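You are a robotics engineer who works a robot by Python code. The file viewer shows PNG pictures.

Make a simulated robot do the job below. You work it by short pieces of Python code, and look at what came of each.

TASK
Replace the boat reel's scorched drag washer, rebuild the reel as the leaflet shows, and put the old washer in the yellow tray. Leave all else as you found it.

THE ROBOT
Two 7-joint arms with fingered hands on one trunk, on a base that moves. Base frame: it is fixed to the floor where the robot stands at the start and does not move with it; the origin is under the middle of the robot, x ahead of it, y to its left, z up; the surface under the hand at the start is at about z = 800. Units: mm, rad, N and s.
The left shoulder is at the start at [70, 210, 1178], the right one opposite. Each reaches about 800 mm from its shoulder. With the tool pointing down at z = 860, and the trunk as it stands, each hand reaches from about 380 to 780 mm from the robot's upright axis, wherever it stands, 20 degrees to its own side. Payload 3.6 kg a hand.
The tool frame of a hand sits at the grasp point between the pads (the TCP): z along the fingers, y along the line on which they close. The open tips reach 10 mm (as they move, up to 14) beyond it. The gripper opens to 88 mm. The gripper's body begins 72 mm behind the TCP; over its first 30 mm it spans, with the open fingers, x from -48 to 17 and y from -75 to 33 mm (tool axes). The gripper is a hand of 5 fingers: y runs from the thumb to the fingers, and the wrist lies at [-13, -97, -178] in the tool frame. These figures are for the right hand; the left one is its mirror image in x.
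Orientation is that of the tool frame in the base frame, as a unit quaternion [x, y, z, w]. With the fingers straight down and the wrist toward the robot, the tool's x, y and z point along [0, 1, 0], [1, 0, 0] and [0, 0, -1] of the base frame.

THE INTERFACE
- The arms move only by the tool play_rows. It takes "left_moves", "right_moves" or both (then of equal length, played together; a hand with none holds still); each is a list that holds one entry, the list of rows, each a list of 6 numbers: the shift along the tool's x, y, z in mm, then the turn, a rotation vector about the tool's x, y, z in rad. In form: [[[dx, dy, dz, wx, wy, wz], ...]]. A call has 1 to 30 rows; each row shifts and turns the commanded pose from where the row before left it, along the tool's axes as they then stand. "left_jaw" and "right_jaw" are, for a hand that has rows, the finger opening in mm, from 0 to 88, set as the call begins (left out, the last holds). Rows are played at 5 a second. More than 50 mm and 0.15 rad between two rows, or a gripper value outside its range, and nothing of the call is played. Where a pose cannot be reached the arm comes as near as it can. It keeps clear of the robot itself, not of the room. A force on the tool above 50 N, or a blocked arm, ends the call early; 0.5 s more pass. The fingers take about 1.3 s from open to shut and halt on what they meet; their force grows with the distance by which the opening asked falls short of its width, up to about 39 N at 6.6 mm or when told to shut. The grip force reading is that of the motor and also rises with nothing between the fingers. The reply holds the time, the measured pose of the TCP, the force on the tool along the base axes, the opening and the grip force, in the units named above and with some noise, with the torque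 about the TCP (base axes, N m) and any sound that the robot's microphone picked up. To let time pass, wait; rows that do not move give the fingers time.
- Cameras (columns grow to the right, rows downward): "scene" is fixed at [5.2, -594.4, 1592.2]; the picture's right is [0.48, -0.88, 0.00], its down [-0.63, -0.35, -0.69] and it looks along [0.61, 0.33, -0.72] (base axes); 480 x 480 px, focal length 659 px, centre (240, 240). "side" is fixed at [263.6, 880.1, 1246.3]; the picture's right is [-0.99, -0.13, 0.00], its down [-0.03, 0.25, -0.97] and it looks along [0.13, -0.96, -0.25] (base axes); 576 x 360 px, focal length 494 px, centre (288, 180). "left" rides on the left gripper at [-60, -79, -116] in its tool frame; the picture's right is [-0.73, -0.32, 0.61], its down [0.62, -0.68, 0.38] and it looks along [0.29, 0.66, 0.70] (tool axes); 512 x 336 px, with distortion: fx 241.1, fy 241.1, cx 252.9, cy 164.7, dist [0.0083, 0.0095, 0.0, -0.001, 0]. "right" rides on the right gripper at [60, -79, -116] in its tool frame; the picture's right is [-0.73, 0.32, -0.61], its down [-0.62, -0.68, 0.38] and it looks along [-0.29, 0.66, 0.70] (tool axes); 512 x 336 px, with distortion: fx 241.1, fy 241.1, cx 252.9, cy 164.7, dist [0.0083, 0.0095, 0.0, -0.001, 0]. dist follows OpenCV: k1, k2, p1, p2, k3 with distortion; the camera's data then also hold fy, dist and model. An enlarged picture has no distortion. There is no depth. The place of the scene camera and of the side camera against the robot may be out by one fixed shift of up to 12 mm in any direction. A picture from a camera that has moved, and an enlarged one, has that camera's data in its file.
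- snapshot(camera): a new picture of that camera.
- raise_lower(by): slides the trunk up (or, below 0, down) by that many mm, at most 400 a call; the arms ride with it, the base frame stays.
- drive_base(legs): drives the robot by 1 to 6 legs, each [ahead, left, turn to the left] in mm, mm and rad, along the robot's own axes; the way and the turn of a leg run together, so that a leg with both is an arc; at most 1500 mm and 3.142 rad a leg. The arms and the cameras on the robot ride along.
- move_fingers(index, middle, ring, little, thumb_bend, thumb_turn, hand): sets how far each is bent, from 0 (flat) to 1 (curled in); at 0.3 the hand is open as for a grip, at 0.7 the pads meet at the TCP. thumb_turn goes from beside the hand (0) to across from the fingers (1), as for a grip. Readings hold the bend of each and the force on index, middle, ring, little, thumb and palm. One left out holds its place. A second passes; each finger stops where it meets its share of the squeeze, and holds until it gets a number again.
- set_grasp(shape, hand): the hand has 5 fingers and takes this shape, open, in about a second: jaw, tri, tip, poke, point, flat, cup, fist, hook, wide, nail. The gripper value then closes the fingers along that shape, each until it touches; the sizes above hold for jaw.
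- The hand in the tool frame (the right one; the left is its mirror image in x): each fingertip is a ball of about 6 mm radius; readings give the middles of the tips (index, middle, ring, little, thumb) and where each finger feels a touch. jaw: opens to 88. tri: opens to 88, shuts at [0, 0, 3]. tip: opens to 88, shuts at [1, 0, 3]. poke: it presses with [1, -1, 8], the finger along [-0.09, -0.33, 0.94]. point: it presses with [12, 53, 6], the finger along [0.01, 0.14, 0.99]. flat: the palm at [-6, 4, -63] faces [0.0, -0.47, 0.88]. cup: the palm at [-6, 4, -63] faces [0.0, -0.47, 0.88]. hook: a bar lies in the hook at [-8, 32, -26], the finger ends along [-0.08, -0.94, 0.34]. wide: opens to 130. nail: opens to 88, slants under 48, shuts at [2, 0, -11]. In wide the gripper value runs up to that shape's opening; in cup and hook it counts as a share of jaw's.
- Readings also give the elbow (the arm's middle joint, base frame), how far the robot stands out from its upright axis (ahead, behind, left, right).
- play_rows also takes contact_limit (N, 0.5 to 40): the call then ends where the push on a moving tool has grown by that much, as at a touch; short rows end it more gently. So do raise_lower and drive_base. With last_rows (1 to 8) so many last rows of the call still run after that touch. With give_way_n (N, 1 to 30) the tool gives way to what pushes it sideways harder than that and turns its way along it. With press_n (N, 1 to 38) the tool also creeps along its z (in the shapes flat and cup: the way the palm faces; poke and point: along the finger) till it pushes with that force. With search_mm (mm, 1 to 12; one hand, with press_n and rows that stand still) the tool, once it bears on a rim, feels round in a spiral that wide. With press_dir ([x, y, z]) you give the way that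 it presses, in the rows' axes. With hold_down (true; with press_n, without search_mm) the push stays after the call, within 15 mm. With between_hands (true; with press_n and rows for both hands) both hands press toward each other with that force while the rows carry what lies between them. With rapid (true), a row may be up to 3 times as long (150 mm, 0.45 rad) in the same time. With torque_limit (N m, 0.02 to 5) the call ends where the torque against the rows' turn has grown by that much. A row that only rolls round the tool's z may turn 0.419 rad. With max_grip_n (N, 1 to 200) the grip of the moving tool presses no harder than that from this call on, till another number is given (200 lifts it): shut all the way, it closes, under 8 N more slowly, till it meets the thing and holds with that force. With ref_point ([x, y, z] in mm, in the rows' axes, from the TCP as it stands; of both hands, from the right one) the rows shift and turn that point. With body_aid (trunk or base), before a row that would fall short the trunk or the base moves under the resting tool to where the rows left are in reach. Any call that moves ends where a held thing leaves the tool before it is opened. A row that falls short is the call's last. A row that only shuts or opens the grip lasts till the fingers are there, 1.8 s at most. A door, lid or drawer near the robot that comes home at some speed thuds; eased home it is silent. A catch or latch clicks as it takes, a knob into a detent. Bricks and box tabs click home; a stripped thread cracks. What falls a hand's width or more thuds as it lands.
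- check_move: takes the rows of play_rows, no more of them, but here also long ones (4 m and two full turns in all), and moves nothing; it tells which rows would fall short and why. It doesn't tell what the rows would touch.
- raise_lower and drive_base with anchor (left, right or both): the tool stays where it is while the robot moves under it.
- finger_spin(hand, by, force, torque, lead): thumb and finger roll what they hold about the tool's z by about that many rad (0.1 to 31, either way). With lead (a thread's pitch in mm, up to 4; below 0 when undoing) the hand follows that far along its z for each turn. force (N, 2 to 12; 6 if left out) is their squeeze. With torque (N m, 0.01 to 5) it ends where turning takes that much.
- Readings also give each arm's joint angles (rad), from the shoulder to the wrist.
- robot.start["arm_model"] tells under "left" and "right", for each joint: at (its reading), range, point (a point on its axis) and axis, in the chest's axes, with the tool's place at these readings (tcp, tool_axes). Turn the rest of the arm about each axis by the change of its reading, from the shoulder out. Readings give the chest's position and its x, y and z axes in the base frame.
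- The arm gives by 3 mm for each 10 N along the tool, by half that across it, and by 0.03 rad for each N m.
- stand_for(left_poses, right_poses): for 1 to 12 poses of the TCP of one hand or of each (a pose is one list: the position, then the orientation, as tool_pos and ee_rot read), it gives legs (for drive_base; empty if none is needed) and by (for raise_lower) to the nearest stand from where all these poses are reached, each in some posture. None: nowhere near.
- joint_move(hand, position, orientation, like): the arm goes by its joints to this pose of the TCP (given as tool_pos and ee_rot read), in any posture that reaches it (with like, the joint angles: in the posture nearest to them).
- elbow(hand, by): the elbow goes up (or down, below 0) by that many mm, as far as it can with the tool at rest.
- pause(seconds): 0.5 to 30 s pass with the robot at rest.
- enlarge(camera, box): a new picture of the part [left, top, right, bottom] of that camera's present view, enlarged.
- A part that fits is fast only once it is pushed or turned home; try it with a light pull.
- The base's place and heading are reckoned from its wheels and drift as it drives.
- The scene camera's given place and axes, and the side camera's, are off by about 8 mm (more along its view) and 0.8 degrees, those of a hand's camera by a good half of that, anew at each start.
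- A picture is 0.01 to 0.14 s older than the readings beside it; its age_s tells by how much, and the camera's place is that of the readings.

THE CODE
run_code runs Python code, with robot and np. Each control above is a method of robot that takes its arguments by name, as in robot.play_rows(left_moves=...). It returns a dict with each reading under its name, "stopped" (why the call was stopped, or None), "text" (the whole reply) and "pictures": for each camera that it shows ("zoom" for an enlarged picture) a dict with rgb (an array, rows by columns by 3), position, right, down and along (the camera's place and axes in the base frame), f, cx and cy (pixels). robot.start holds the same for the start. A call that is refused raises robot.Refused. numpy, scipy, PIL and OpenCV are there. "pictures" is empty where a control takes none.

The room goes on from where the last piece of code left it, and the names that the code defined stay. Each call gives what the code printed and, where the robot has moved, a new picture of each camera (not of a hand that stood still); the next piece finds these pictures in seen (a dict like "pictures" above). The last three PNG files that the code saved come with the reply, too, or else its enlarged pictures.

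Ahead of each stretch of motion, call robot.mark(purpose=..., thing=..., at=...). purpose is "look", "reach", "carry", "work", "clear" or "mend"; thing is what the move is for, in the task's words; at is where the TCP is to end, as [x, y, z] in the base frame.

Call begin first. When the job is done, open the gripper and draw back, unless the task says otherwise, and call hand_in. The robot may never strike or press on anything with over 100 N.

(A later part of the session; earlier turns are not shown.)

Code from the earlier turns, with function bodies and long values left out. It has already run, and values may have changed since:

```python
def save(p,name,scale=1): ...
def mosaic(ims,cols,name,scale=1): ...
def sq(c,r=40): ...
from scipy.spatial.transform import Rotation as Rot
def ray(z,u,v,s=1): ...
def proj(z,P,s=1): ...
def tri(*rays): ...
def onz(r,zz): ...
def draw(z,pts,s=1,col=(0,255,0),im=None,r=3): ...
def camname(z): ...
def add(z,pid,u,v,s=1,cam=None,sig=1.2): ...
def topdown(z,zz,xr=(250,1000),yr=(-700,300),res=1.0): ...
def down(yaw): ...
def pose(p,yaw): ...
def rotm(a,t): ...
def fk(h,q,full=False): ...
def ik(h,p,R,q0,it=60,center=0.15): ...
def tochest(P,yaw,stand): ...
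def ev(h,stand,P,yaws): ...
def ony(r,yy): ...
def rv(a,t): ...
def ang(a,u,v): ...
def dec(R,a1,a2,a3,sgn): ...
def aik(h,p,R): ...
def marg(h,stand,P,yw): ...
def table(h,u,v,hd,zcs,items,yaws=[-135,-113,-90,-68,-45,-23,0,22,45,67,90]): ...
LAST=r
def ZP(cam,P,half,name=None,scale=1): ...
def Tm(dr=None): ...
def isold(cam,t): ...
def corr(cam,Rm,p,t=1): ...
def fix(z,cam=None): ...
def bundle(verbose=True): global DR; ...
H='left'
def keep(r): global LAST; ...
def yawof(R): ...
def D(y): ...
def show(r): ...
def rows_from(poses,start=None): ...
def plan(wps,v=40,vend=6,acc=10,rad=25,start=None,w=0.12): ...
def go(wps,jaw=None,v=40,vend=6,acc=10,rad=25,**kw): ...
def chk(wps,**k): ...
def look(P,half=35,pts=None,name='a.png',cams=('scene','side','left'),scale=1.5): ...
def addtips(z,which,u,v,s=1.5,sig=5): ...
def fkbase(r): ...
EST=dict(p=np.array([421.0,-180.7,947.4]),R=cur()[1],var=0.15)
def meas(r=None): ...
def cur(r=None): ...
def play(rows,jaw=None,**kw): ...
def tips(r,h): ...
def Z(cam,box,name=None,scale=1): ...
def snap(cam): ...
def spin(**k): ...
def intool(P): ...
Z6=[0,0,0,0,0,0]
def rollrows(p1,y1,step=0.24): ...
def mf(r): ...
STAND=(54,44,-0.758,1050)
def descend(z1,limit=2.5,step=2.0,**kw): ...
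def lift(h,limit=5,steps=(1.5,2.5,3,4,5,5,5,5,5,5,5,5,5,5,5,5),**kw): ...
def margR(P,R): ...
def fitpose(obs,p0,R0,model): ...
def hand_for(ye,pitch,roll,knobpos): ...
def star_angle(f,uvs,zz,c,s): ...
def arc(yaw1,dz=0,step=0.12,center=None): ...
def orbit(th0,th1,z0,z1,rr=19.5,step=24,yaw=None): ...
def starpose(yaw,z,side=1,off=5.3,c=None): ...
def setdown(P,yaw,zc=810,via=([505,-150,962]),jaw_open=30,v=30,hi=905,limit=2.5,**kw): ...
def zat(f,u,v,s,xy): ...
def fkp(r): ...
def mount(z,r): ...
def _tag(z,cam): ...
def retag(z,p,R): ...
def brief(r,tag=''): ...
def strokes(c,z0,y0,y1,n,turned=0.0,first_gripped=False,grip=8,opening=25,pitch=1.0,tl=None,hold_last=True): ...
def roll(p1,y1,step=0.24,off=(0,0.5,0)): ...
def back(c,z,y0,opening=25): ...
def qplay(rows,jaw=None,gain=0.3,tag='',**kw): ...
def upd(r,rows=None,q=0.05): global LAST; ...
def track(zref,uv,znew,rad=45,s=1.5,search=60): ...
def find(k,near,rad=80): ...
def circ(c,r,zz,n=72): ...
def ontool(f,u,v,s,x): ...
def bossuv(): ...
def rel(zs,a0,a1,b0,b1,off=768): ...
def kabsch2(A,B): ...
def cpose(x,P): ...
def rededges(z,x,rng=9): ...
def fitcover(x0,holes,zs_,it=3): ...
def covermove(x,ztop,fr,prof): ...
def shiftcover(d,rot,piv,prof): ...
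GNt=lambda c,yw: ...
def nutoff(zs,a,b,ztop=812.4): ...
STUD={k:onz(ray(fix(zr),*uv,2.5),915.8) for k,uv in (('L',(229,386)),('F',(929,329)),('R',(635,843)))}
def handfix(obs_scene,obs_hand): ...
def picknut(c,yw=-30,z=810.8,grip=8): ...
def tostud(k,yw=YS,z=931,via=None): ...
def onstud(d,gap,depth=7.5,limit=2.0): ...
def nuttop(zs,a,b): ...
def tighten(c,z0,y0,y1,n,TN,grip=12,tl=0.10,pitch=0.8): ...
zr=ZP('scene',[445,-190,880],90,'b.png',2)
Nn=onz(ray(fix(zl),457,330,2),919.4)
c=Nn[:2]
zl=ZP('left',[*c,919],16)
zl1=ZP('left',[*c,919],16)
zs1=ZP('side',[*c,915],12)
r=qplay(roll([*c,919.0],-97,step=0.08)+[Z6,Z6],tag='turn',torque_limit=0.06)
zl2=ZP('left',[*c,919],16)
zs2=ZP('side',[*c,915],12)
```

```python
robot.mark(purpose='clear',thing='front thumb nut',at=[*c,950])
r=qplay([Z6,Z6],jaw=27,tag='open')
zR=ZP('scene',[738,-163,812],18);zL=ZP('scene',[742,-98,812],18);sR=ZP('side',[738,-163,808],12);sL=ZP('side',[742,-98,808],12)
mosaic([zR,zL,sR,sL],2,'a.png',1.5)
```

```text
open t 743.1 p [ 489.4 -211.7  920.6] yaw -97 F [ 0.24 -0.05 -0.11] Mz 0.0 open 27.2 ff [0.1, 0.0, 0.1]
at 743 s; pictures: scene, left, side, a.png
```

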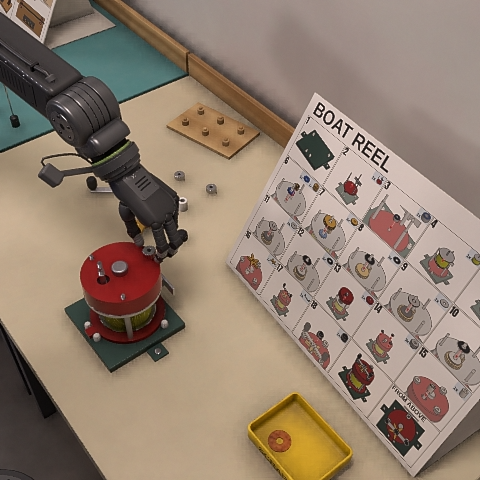

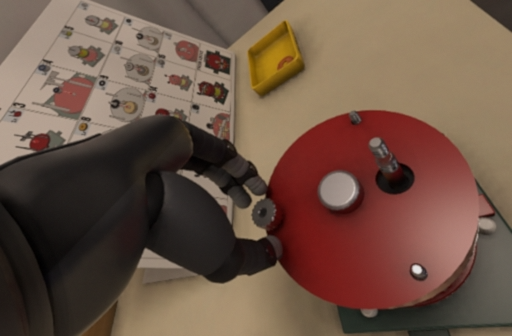

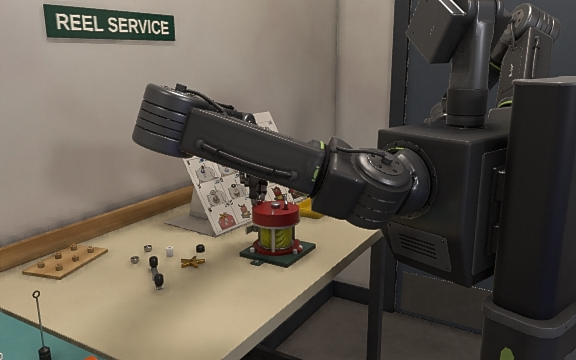

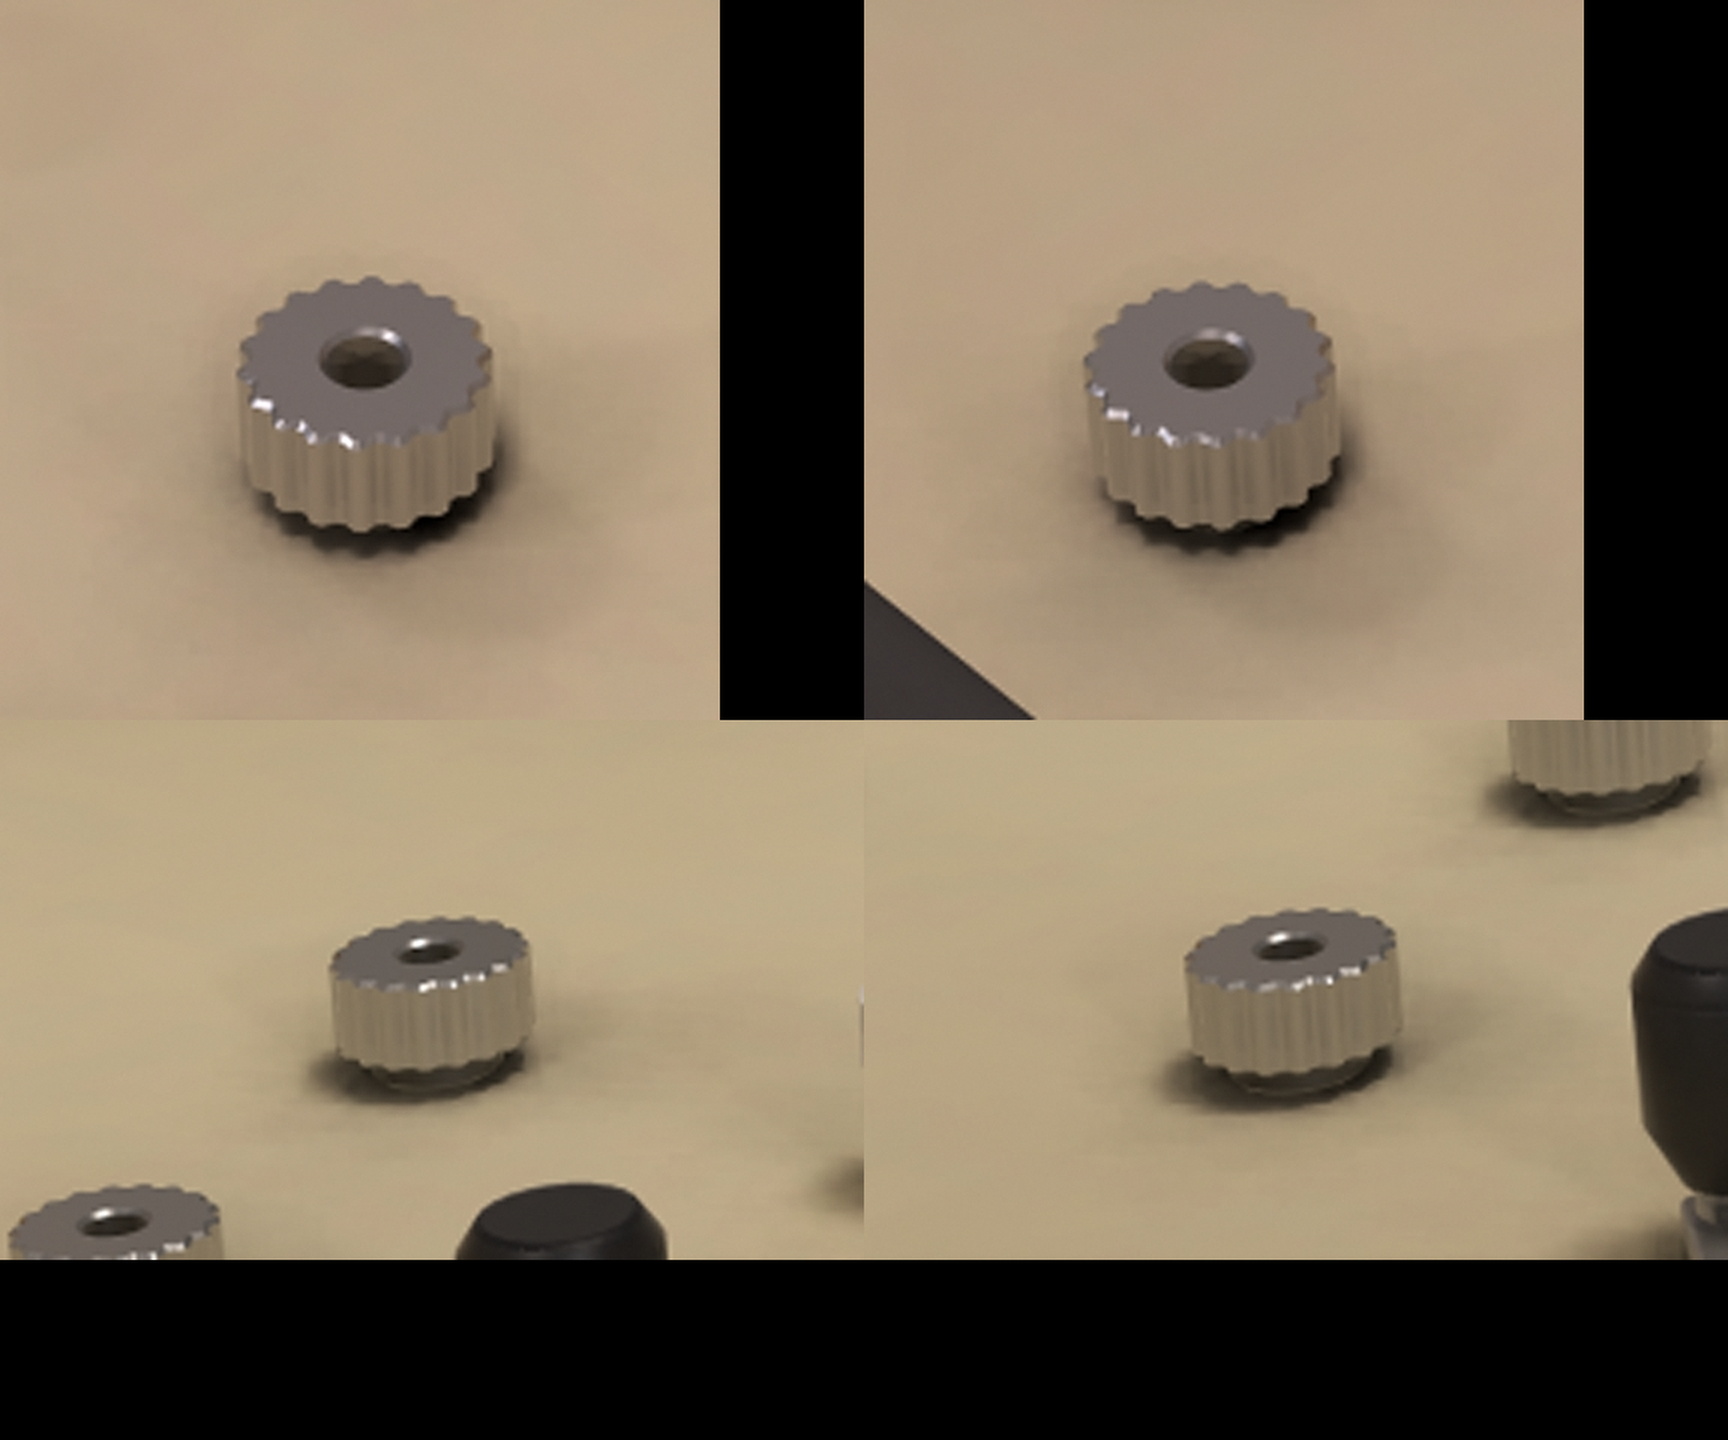

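```python
NR,e=tri(ray(fix(zR),365,358,1.5),ray(fix(sR),429,951-720,1.5));print(NR,e)
NL,e=tri(ray(fix(zL),1209-864,359,1.5),ray(fix(sL),1290-864,947-720,1.5));print(NL,e)
g=GNt(NR[:2],-30);p,R=cur()
robot.mark(purpose='reach',thing='right thumb nut',at=[*g,810.8])
r=go([([p[0],p[1],950],R),([570,-190,945],-70),([*g,870],-30),([*g,822],-30)],v=34,acc=8,vend=4,rad=25)
zs=look([*NR[:2],812],22,pts=[NR],cams=('scene','left'))
zr=ZP('scene',[445,-190,900],68,'b.png',2.5)
```

```text
[ 738.19 -163.43  812.07] [0.07, 0.07]
[741.11 -96.77 812.04] [0.02, 0.02]
t 746.7 stop: None | p [ 736.3 -162.7  820.2] yaw -29.8 tilt [-0.04 -0.16] F [-0.8, 0.3, 0.0] M [0.01, 0.01, -0.03] open 27.2 grip 0.1 ff [0.0, 0.1, 0.0, 0.1, 0.1, 0.0]
   tips [[-7.3, 19.7, 3.3], [6.4, 19.2, 2.5], [21.5, -6.5, -47.7], [31.4, -6.8, -52.7], [1.1, -20.2, 1.3]] q [1.836, 0.85, -2.136, 1.48, 1.182, -0.834, 1.107] chest z 1049.3
   * left joints allow a turn about the tool's z of: [1.571, -1.396]
   est [ 737.   -162.92  821.13]
at 747 s; pictures: scene, left, side, a.png, b.png
```

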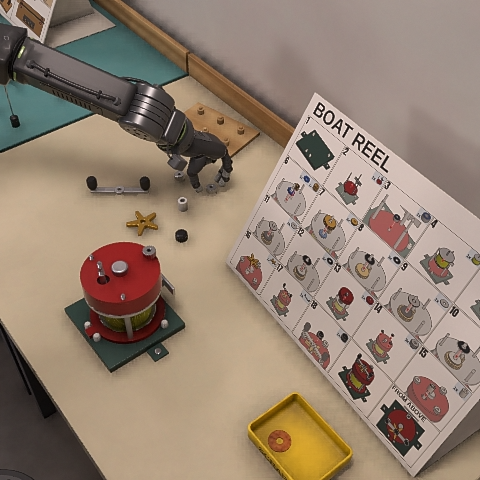

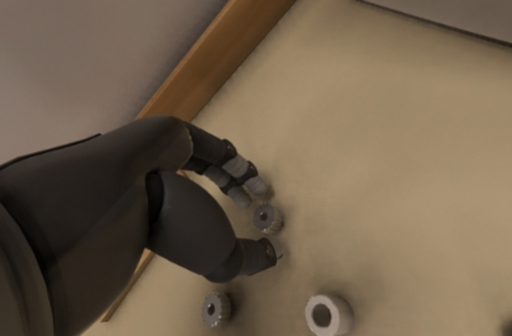

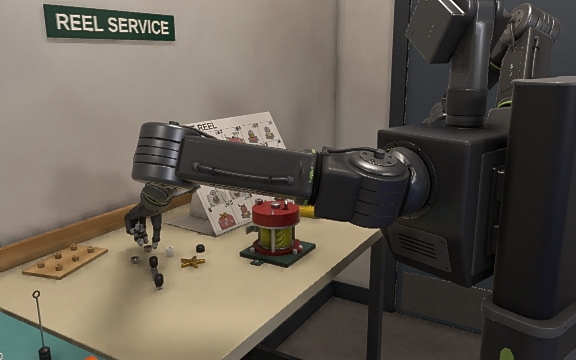

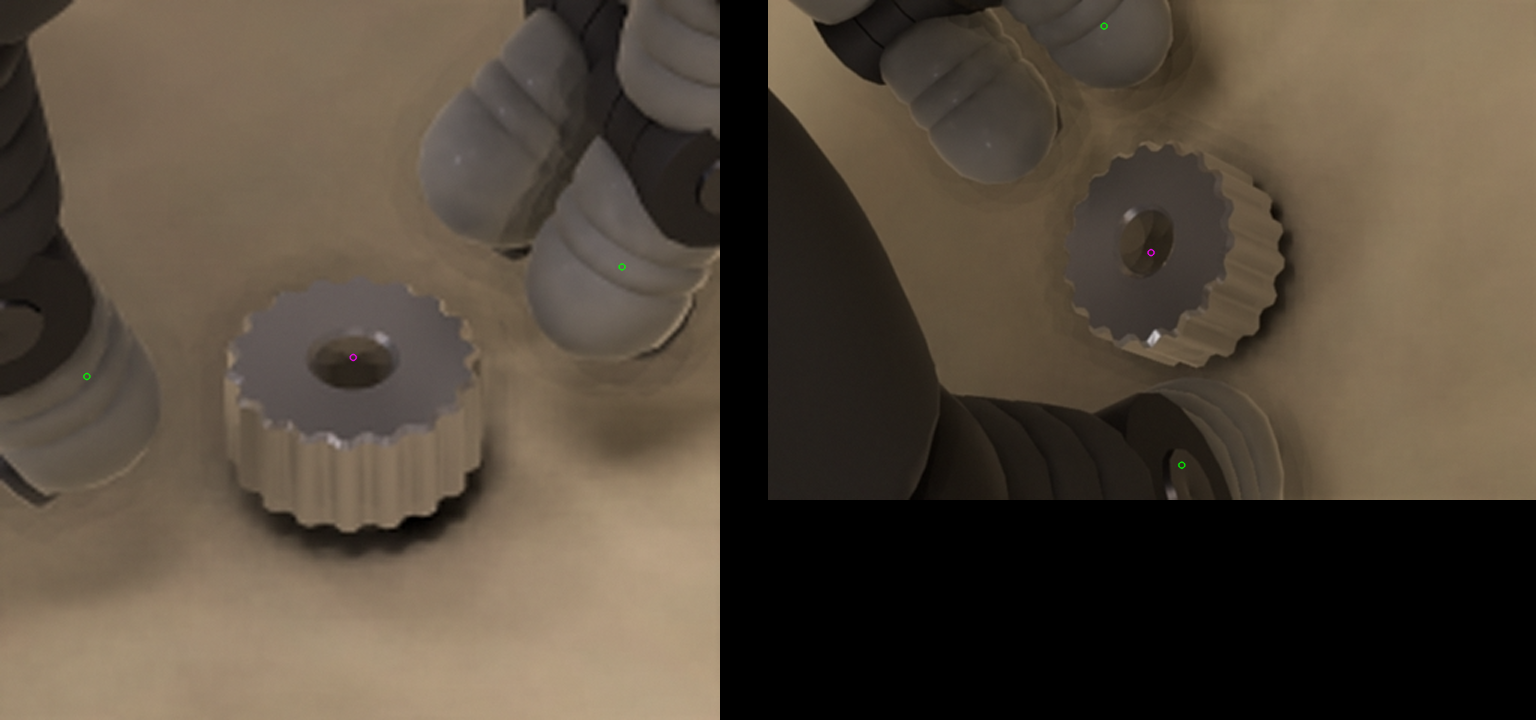

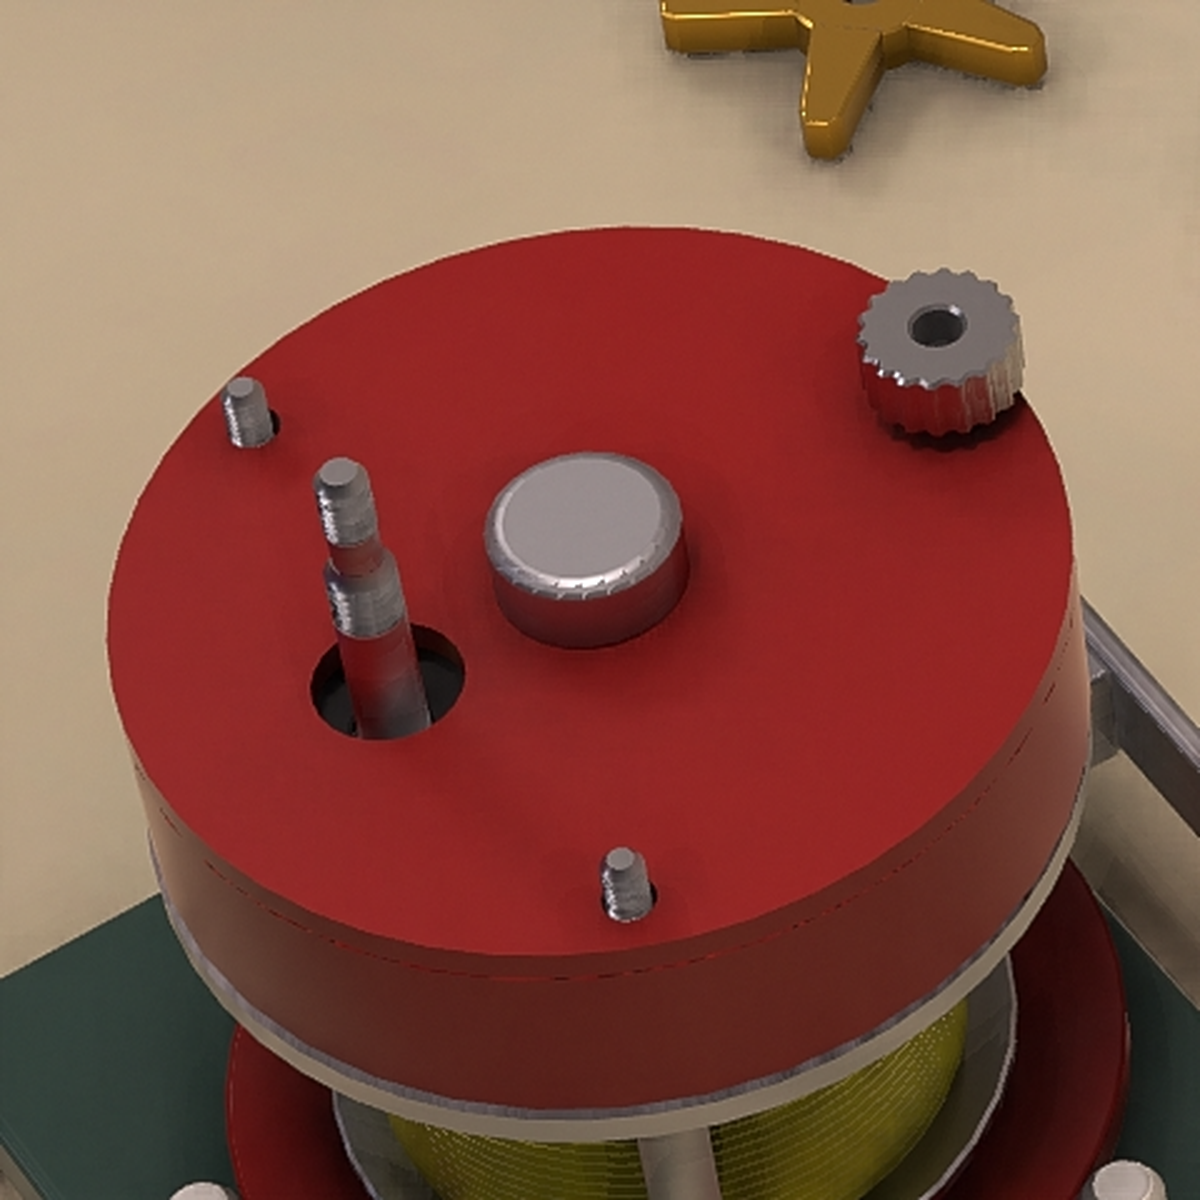

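```python
STUD={k:onz(ray(fix(zr),*uv,2.5),915.3) for k,uv in (('L',(243,386)),('R',(622,858)))};STUD['F']=onz(ray(fix(zr),937,325,2.5),919.3);print(STUD,onz(ray(fix(zr),341,471,2.5),944.3))
d=handfix([(zs[0],[0,-20,2.5],(72,405),1.5),(zs[0],[-7,19.3,3],(607,279),1.5),(zs[0],[7.3,19.3,3],(499,167),1.5)],[(zs[1],NR,(1145-768,242),1.5)])
EST['p']=EST['p']+d
r=picknut(NR[:2],z=810.6)
if r['left_finger forces'][4]>2: r=tostud('R',via=[([560,-225,958],-22)],z=929.5)
zs=look([*STUD['R'][:2],922],20)
```

```text
{'L': array([ 442.67, -144.48,  915.3 ]), 'R': array([ 406.34, -221.62,  915.3 ]), 'F': array([ 484.93, -211.34,  919.3 ])} [ 418.76 -180.71  944.3 ]
shift [-0.97  0.56 -0.45] res [ 0.85  0.09 -0.4  -0.44  0.07 -0.41 -0.33 -0.28]
down t 747.9 p [ 739.3 -162.9  811. ] yaw -30 F [ 0.3 -0.6  0.1] Mz -0.01 open 27.2 ff [0.0, 0.0, 0.0]  
grip t 749.8 p [ 739.1 -164.9  810.3] yaw -30 F [-0.1   0.01 -0.14] Mz 0.0 open 10.0 ff [4.2, 4.2, 7.7]  
[[-8.5, 10.0, 3.9], [7.4, 9.9, 2.7], [21.2, -5.3, -53.1], [29.3, -6.6, -58.0], [-0.1, -13.5, 1.5]] [[-5.5, 6.5, 3.1], [4.8, 6.9, 3.5], None, None, [-0.2, -8.9, 2.9]]
t 751.9 stop: stopped in row 9 (left hand): the held thing left the tool; the commanded pose is now the measured one | p [ 645.9 -197.7  910.5] yaw -25.6 tilt [ 0.16 -0.04] F [-0.1, 0.5, -0.2] M [-0.01, 0.05, -0.02] open 0.0 grip 2.8 ff [0.1, 0.0, 0.0, 0.0, 0.0, 0.0]
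   tips [[-6.3, 3.9, 3.3], [6.7, 2.7, 3.0], [20.8, -6.8, -46.8], [30.1, -7.3, -51.4], [-0.1, -6.1, 2.7]] q [2.019, 0.785, -2.051, 1.744, 1.21, -1.171, 1.363] chest z 1048.9
   * left joints allow a turn about the tool's z of: [1.92, -1.047]
   * stopped in row 9 (left hand): the held thing left the tool; the commanded pose is now the measured one
   est [ 645.9 -197.7  910.5]
Traceback (most recent call last):
  File "code166", line 6, in <module>
    zs=look([*STUD['R'][:2],922],20)
  File "code19", line 6, in look
    zs=[ZP(cm,P,half) for cm in cams]
        ~~^^^^^^^^^^^
  File "code16", line 17, in ZP
    return Z(cam,[u-hu,v-hv,u+hu,v+hv],name,scale)
  File "code23", line 32, in Z
    z=_tag(robot.enlarge(camera=cam,box=[int(round(b)) for b in box])['pictures']['zoom'],cam)
           ~~~~~~~~~~~~~^^^^^^^^^^^^^^^^^^^^^^^^^^^^^^^^^^^^^^^^^^^^^
Refused: -460 is not a number from 0 to 512
at 752 s; pictures: scene, left, side, 1158_zoom.png, 1160_zoom.png
```

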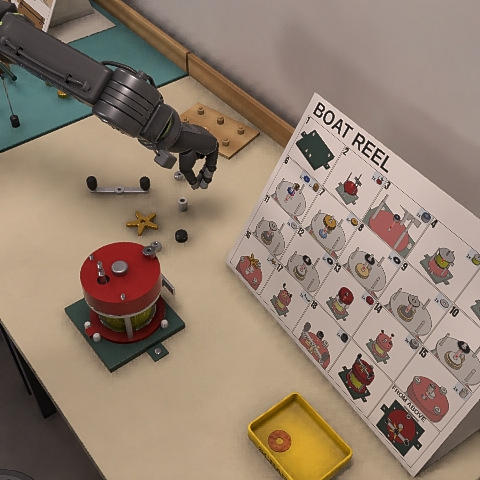

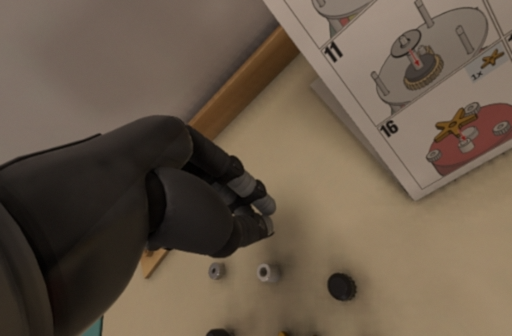

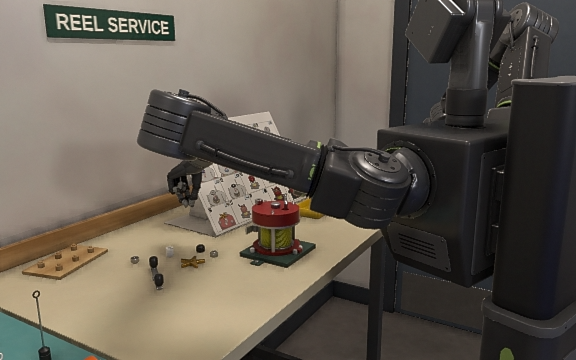

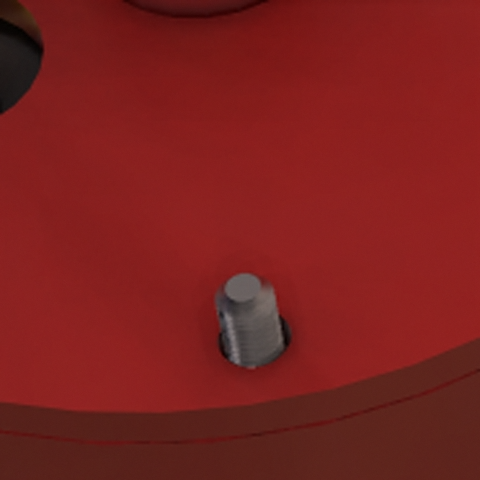

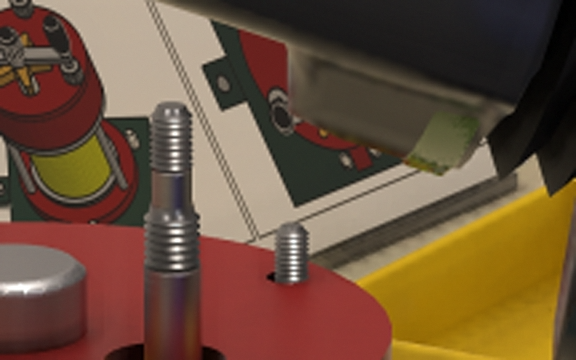

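```python
print(LAST['text'].split('\n')[-3:])
za=Z('scene',[110,170,240,300],'a.png',2);zb=Z('side',[110,215,300,310],'b.png',2);zl=snap('left');save(zl,'c.png',2)
```

```text
['chest position: [56.7, 45.5, 1048.9]', 'chest axes: [[0.7261, -0.6876, -0.003], [0.6876, 0.7261, -0.0006], [0.0026, -0.0016, 1.0]]', 'stopped in row 9 (left hand): the held thing left the tool; the commanded pose is now the measured one']
at 752 s; pictures: a.png, b.png, c.png
```

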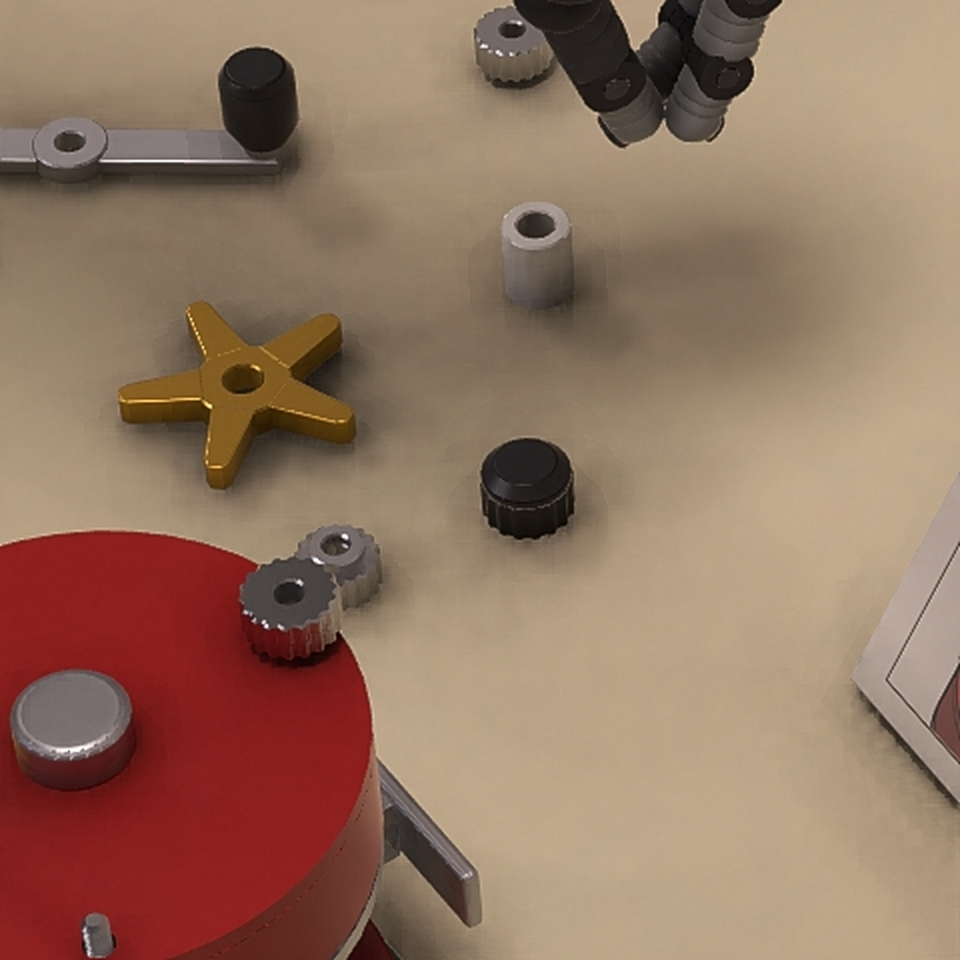

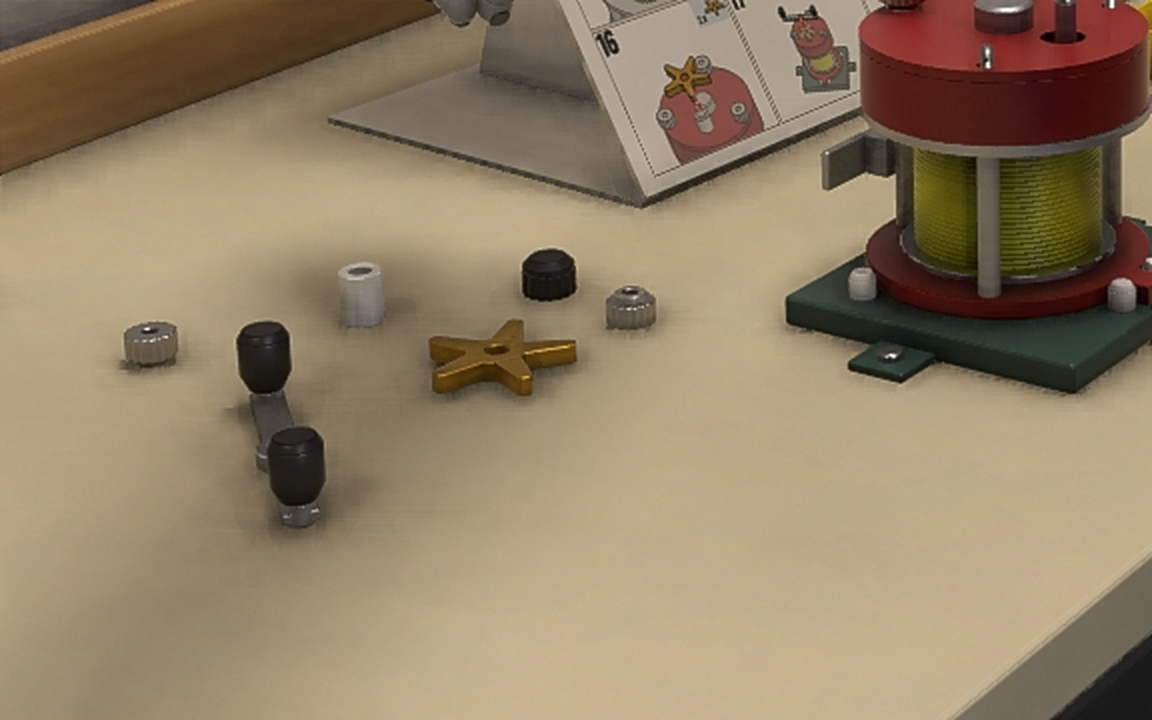

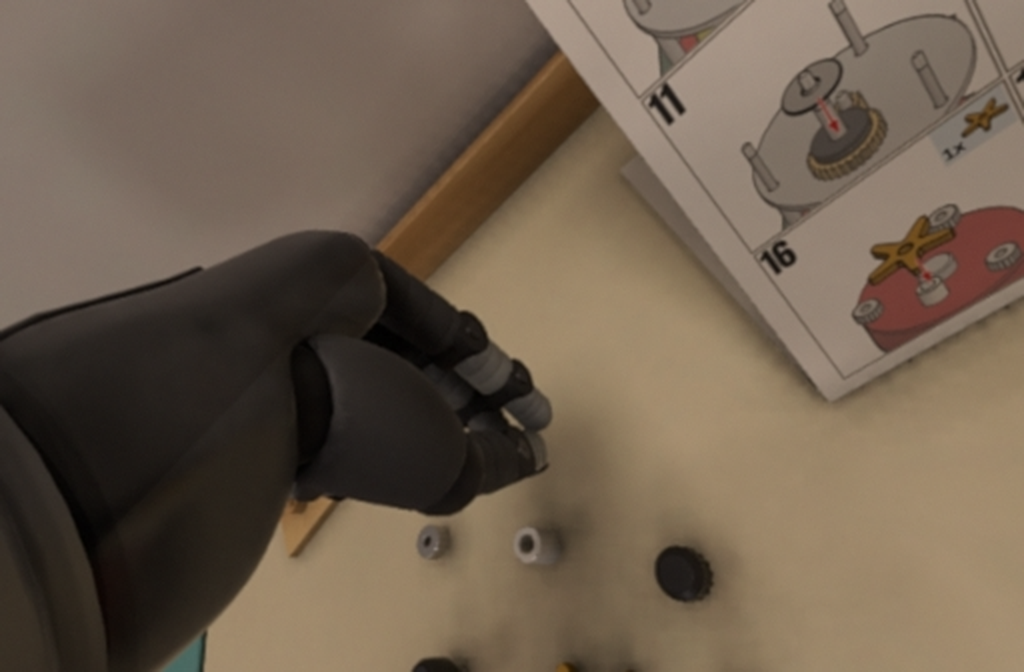

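```python
zq=ZP('scene',[572,-143,810],18);sq=ZP('side',[572,-143,806],12);mosaic([zq,sq],2,'a.png',1.5)
```

```text
at 752 s; pictures: a.png
```

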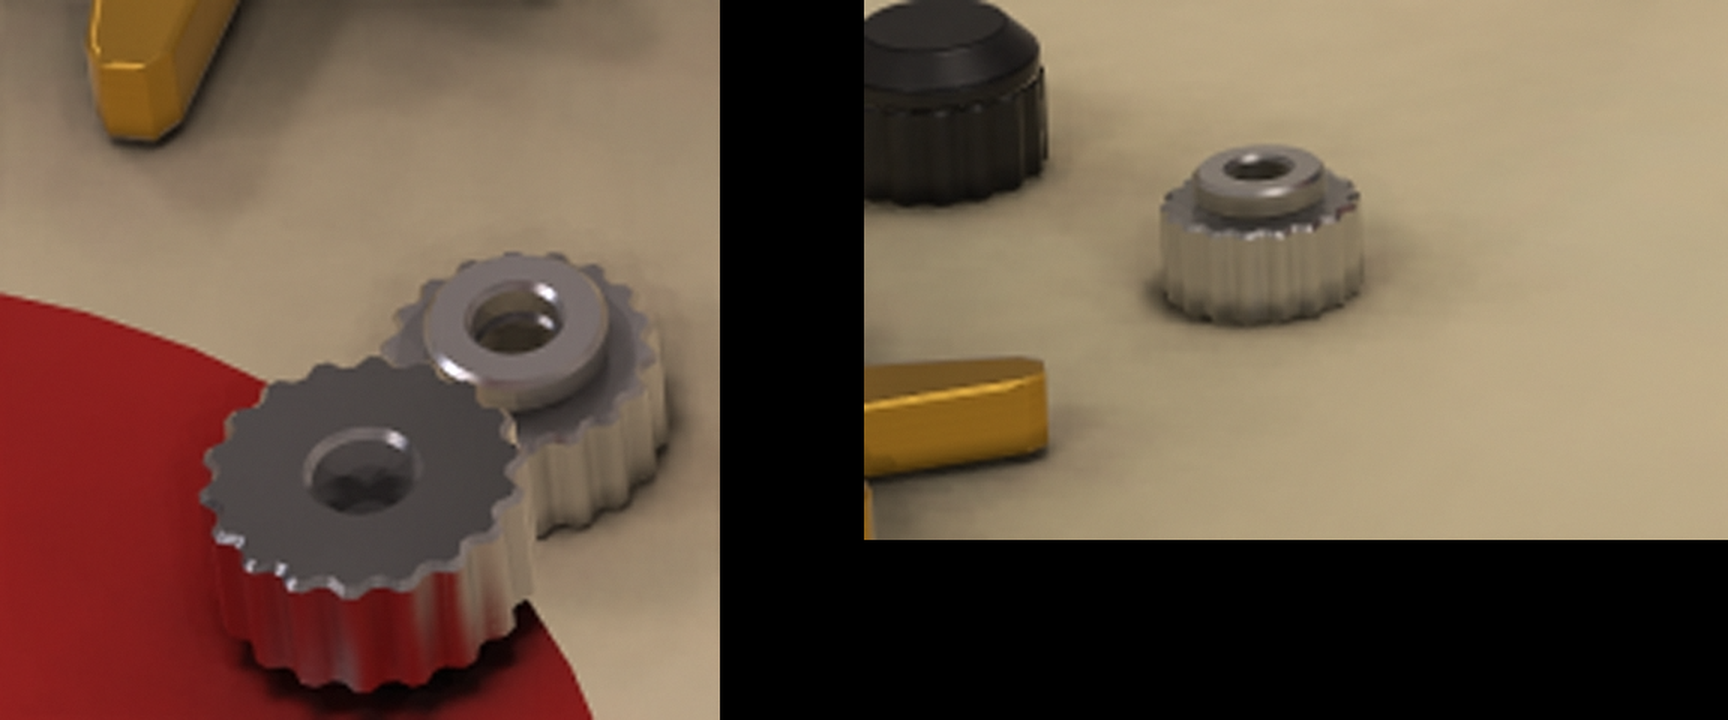

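```python
NU,e=tri(ray(fix(zq),514,316,1.5),ray(fix(sq),1260-864,165,1.5));print(NU,e)
def armik(P,Rw):
    x,y,th,zc=STAND;Rz=rotm([0,0,1],-th);Q,E,mg=aik(H,Rz@(np.array(P,float)-[x,y,zc]),Rz@Rw.as_matrix())
    k=(E[:,1]>120)&(Q[:,4]>0)&(E[:,2]>-150)
    return Q[k],(E[k]@Rz)+[x,y,zc],mg[k]
def leanR(yaw,beta,roll=0):
    # beta>0: little-finger side down; roll about tool z
    return D(yaw)*Rot.from_rotvec([0,-np.radians(beta),0])*Rot.from_rotvec([0,0,np.radians(roll)])
print(leanR(0,30).apply([1,0,0]),leanR(0,-60,15).apply([0,-1,0]))
for P in ((572,-143),(560,-40),(580,60),(640,100),(720,80),(770,-30),(740,-190),(660,-220),(570,-260),(460,-350)):
    o=[]
    for yw in range(-120,31,15):
        m=[]
        for b in (-60,-30,0,40):
            Q,E,mg=armik([*P,812],leanR(yw,b));m.append(mg.max() if len(mg) else -1)
        if min(m[:3])>0.08: o.append((yw,np.round(m,2).tolist()))
    print(P,o)
```

```text
[ 578.11 -151.03  812.58] [0.07, 0.07]
[ 0.    0.87 -0.5 ] [-0.97  0.13  0.22]
(572, -143) [(-120, [0.27, 0.46, 0.55, -1.0]), (-105, [0.21, 0.37, 0.64, 0.12])]
(560, -40) [(-120, [0.12, 0.26, 0.44, 0.03])]
(580, 60) [(-120, [0.2, 0.32, 0.45, -1.0])]
(640, 100) [(-120, [0.45, 0.58, 0.35, -1.0]), (-105, [0.29, 0.44, 0.44, -1.0]), (-90, [0.16, 0.33, 0.61, 0.01]), (-75, [0.08, 0.23, 0.57, 0.23])]
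(720, 80) [(-120, [0.75, 0.56, 0.21, -1.0]), (-105, [0.57, 0.78, 0.38, -1.0]), (-90, [0.43, 0.64, 0.44, -1.0]), (-75, [0.36, 0.54, 0.66, -1.0]), (-60, [0.27, 0.48, 0.8, 0.2]), (-45, [0.14, 0.47, 0.71, 0.48]), (0, [0.1, 0.21, 0.55, 0.61]), (15, [0.16, 0.13, 0.45, 0.48]), (30, [0.2, 0.19, 0.35, 0.4])]
(770, -30) [(-105, [0.77, 0.79, 0.23, -1.0]), (-90, [0.67, 0.82, 0.46, -1.0]), (-75, [0.56, 0.74, 0.59, -1.0]), (-60, [0.26, 0.6, 0.69, 0.14]), (-45, [0.09, 0.41, 0.65, 0.45]), (0, [0.16, 0.13, 0.33, 0.83])]
(740, -190) [(-105, [0.87, 0.83, 0.29, -1.0]), (-90, [0.65, 0.79, 0.52, -1.0]), (-75, [0.38, 0.65, 0.66, -1.0]), (-60, [0.21, 0.52, 0.7, 0.29]), (-45, [0.12, 0.36, 0.64, 0.64])]
(660, -220) [(-120, [0.72, 0.82, 0.35, -1.0]), (-105, [0.65, 0.81, 0.55, -1.0]), (-90, [0.4, 0.68, 0.68, -1.0]), (-75, [0.19, 0.54, 0.69, 0.3])]
(570, -260) [(-120, [0.53, 0.75, 0.55, -1.0]), (-105, [0.42, 0.68, 0.66, -1.0]), (-90, [0.18, 0.53, 0.71, 0.31])]
(460, -350) [(-120, [0.47, 0.73, 0.67, -1.0]), (-105, [0.24, 0.59, 0.71, 0.25]), (-90, [0.13, 0.46, 0.69, 0.53])]
at 752 s; pictures: none, as the robot has not moved
```

```python
s=snap('scene');sd=snap('side');l=snap('left')
save(s,'s.png',2);save(sd,'sd.png',1.7);save(l,'l.png',2)
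print(LAST['text'])
```

```text
time_s: 751.9
left_tool_pos: [645.9, -197.7, 910.5]
left_ee_rot: [0.846, 0.533, 0.001, 0.001]
left_contact_force: [-0.1, 0.5, -0.2]
left_moment: [-0.01, 0.05, -0.02]
left_opening: 0.0
left_grip_force: 2.8
left_shape: tri
left_bend: [0.7, 0.71, 0.95, 0.96, 0.7, 1.0]
left_finger forces: [0.1, 0.0, 0.0, 0.0, 0.0, 0.0]
left_fingertips: [[-6.3, 3.9, 3.3], [6.7, 2.7, 3.0], [20.8, -6.8, -46.8], [30.1, -7.3, -51.4], [-0.1, -6.1, 2.7]]
left_joint angles: [2.019, 0.785, -2.051, 1.744, 1.21, -1.171, 1.363]
left_elbow: [545.4, 144.7, 1139.9]
right_tool_pos: [113.3, -533.7, 899.0]
right_ee_rot: [0.918, 0.396, -0.001, 0.0]
right_contact_force: [0.3, 0.3, 0.2]
right_moment: [-0.05, 0.05, 0.0]
right_opening: 87.4
right_grip_force: 0.0
right_shape: jaw
right_bend: [0.3, 0.3, 0.3, 0.3, 0.3, 0.97]
right_finger forces: [0.1, 0.0, 0.0, 0.0, 0.0, 0.0]
right_fingertips: [[4.9, 48.9, 1.8], [-9.4, 49.5, 2.8], [-23.8, 50.1, 0.0], [-35.9, 48.2, -15.6], [-0.5, -50.4, 1.2]]
right_joint angles: [-0.183, 2.567, -0.407, 2.175, 1.58, -0.044, 0.874]
right_elbow: [-108.5, -334.4, 1291.4]
left joints allow a turn about the tool's z of: [1.92, -1.047]
trunk travel left (down, up): [-585.0, 355.0]
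robot x, y, heading: [53.7, 44.2, -0.758]
stands out: [632.0, 267.0, 486.0, 461.0]
chest position: [56.7, 45.5, 1048.9]
chest axes: [[0.7261, -0.6876, -0.003], [0.6876, 0.7261, -0.0006], [0.0026, -0.0016, 1.0]]
stopped in row 9 (left hand): the held thing left the tool; the commanded pose is now the measured one
at 752 s; pictures: s.png, sd.png, l.png
```

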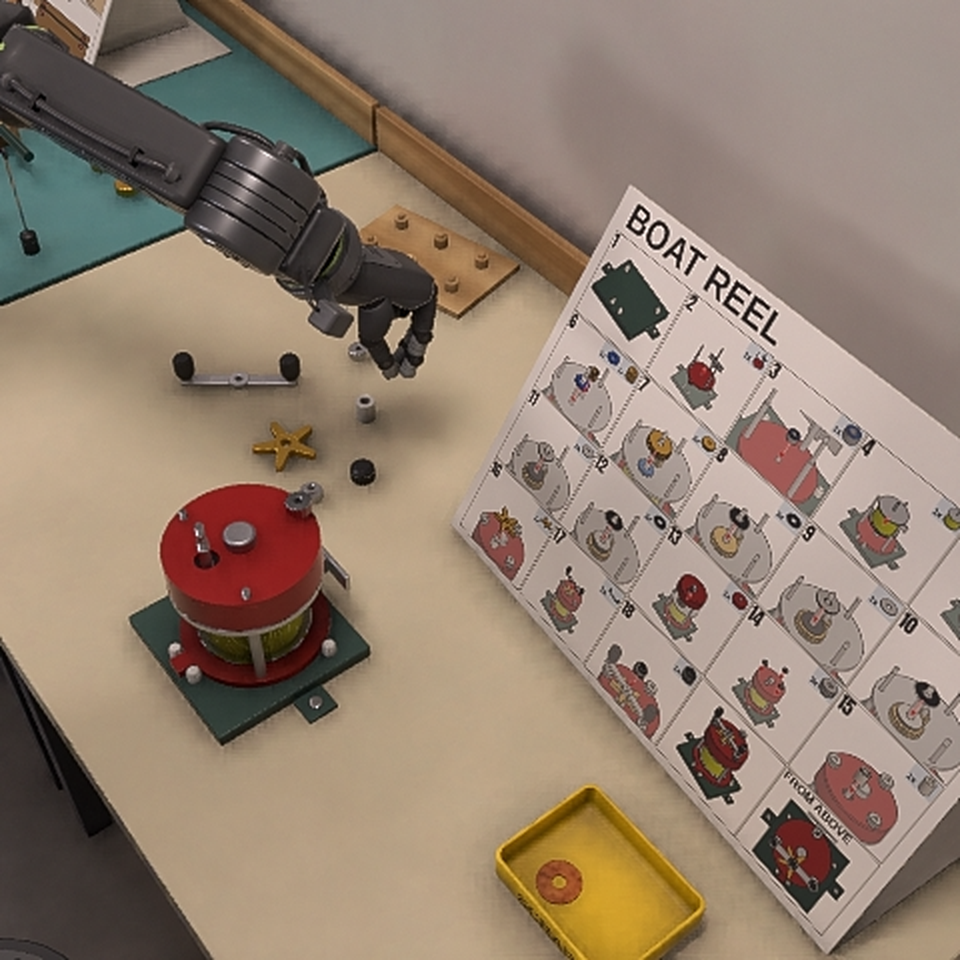

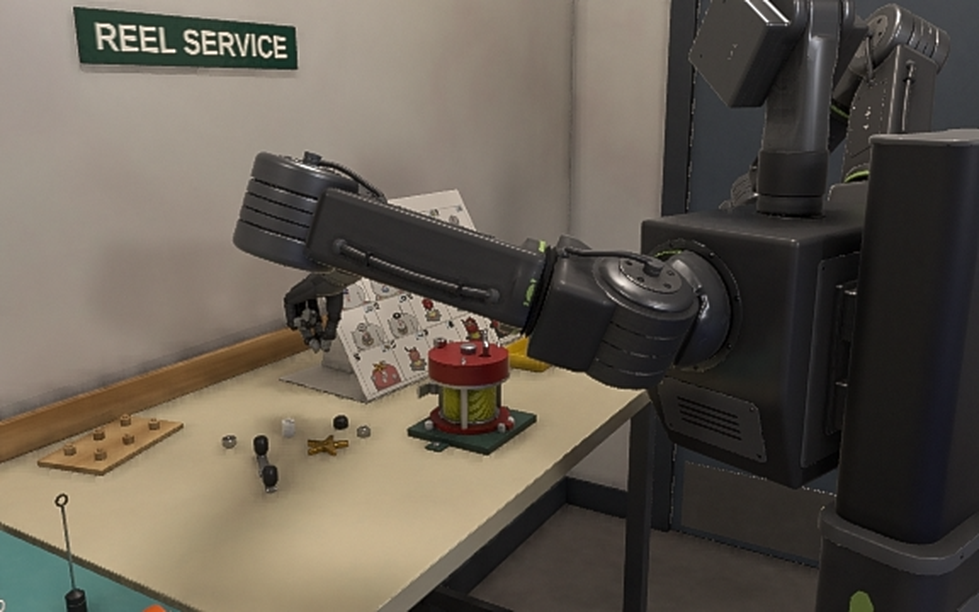

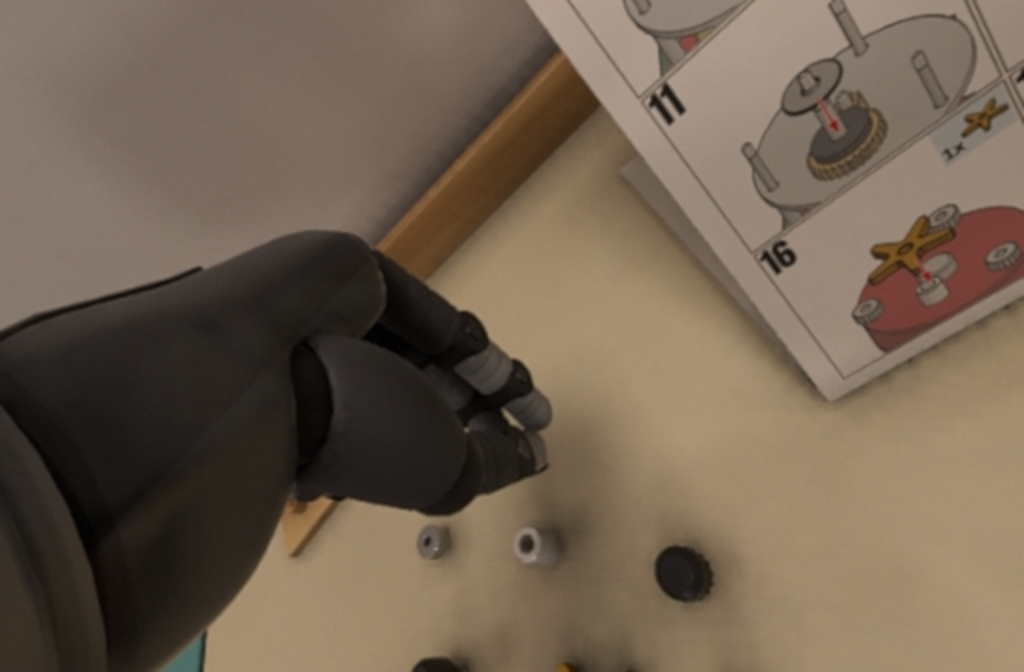

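```python
NU=np.array([578.1,-151.0]);NL=np.array([741.1,-96.8])
a=ZP('scene',[*NU,806],22);b=ZP('side',[*NU,806],22);c=ZP('scene',[*NL,806],22);d=ZP('side',[*NL,806],22)
mosaic([a,b,c,d],2,'a.png',1.0)
e=ZP('side',[484.9,-211.3,915],22);f=ZP('scene',[484.9,-211.3,915],22)
mosaic([f,e],2,'b.png',1.2)
print(STAND)
```

```text
(54, 44, -0.758, 1050)
at 752 s; pictures: a.png, b.png
```

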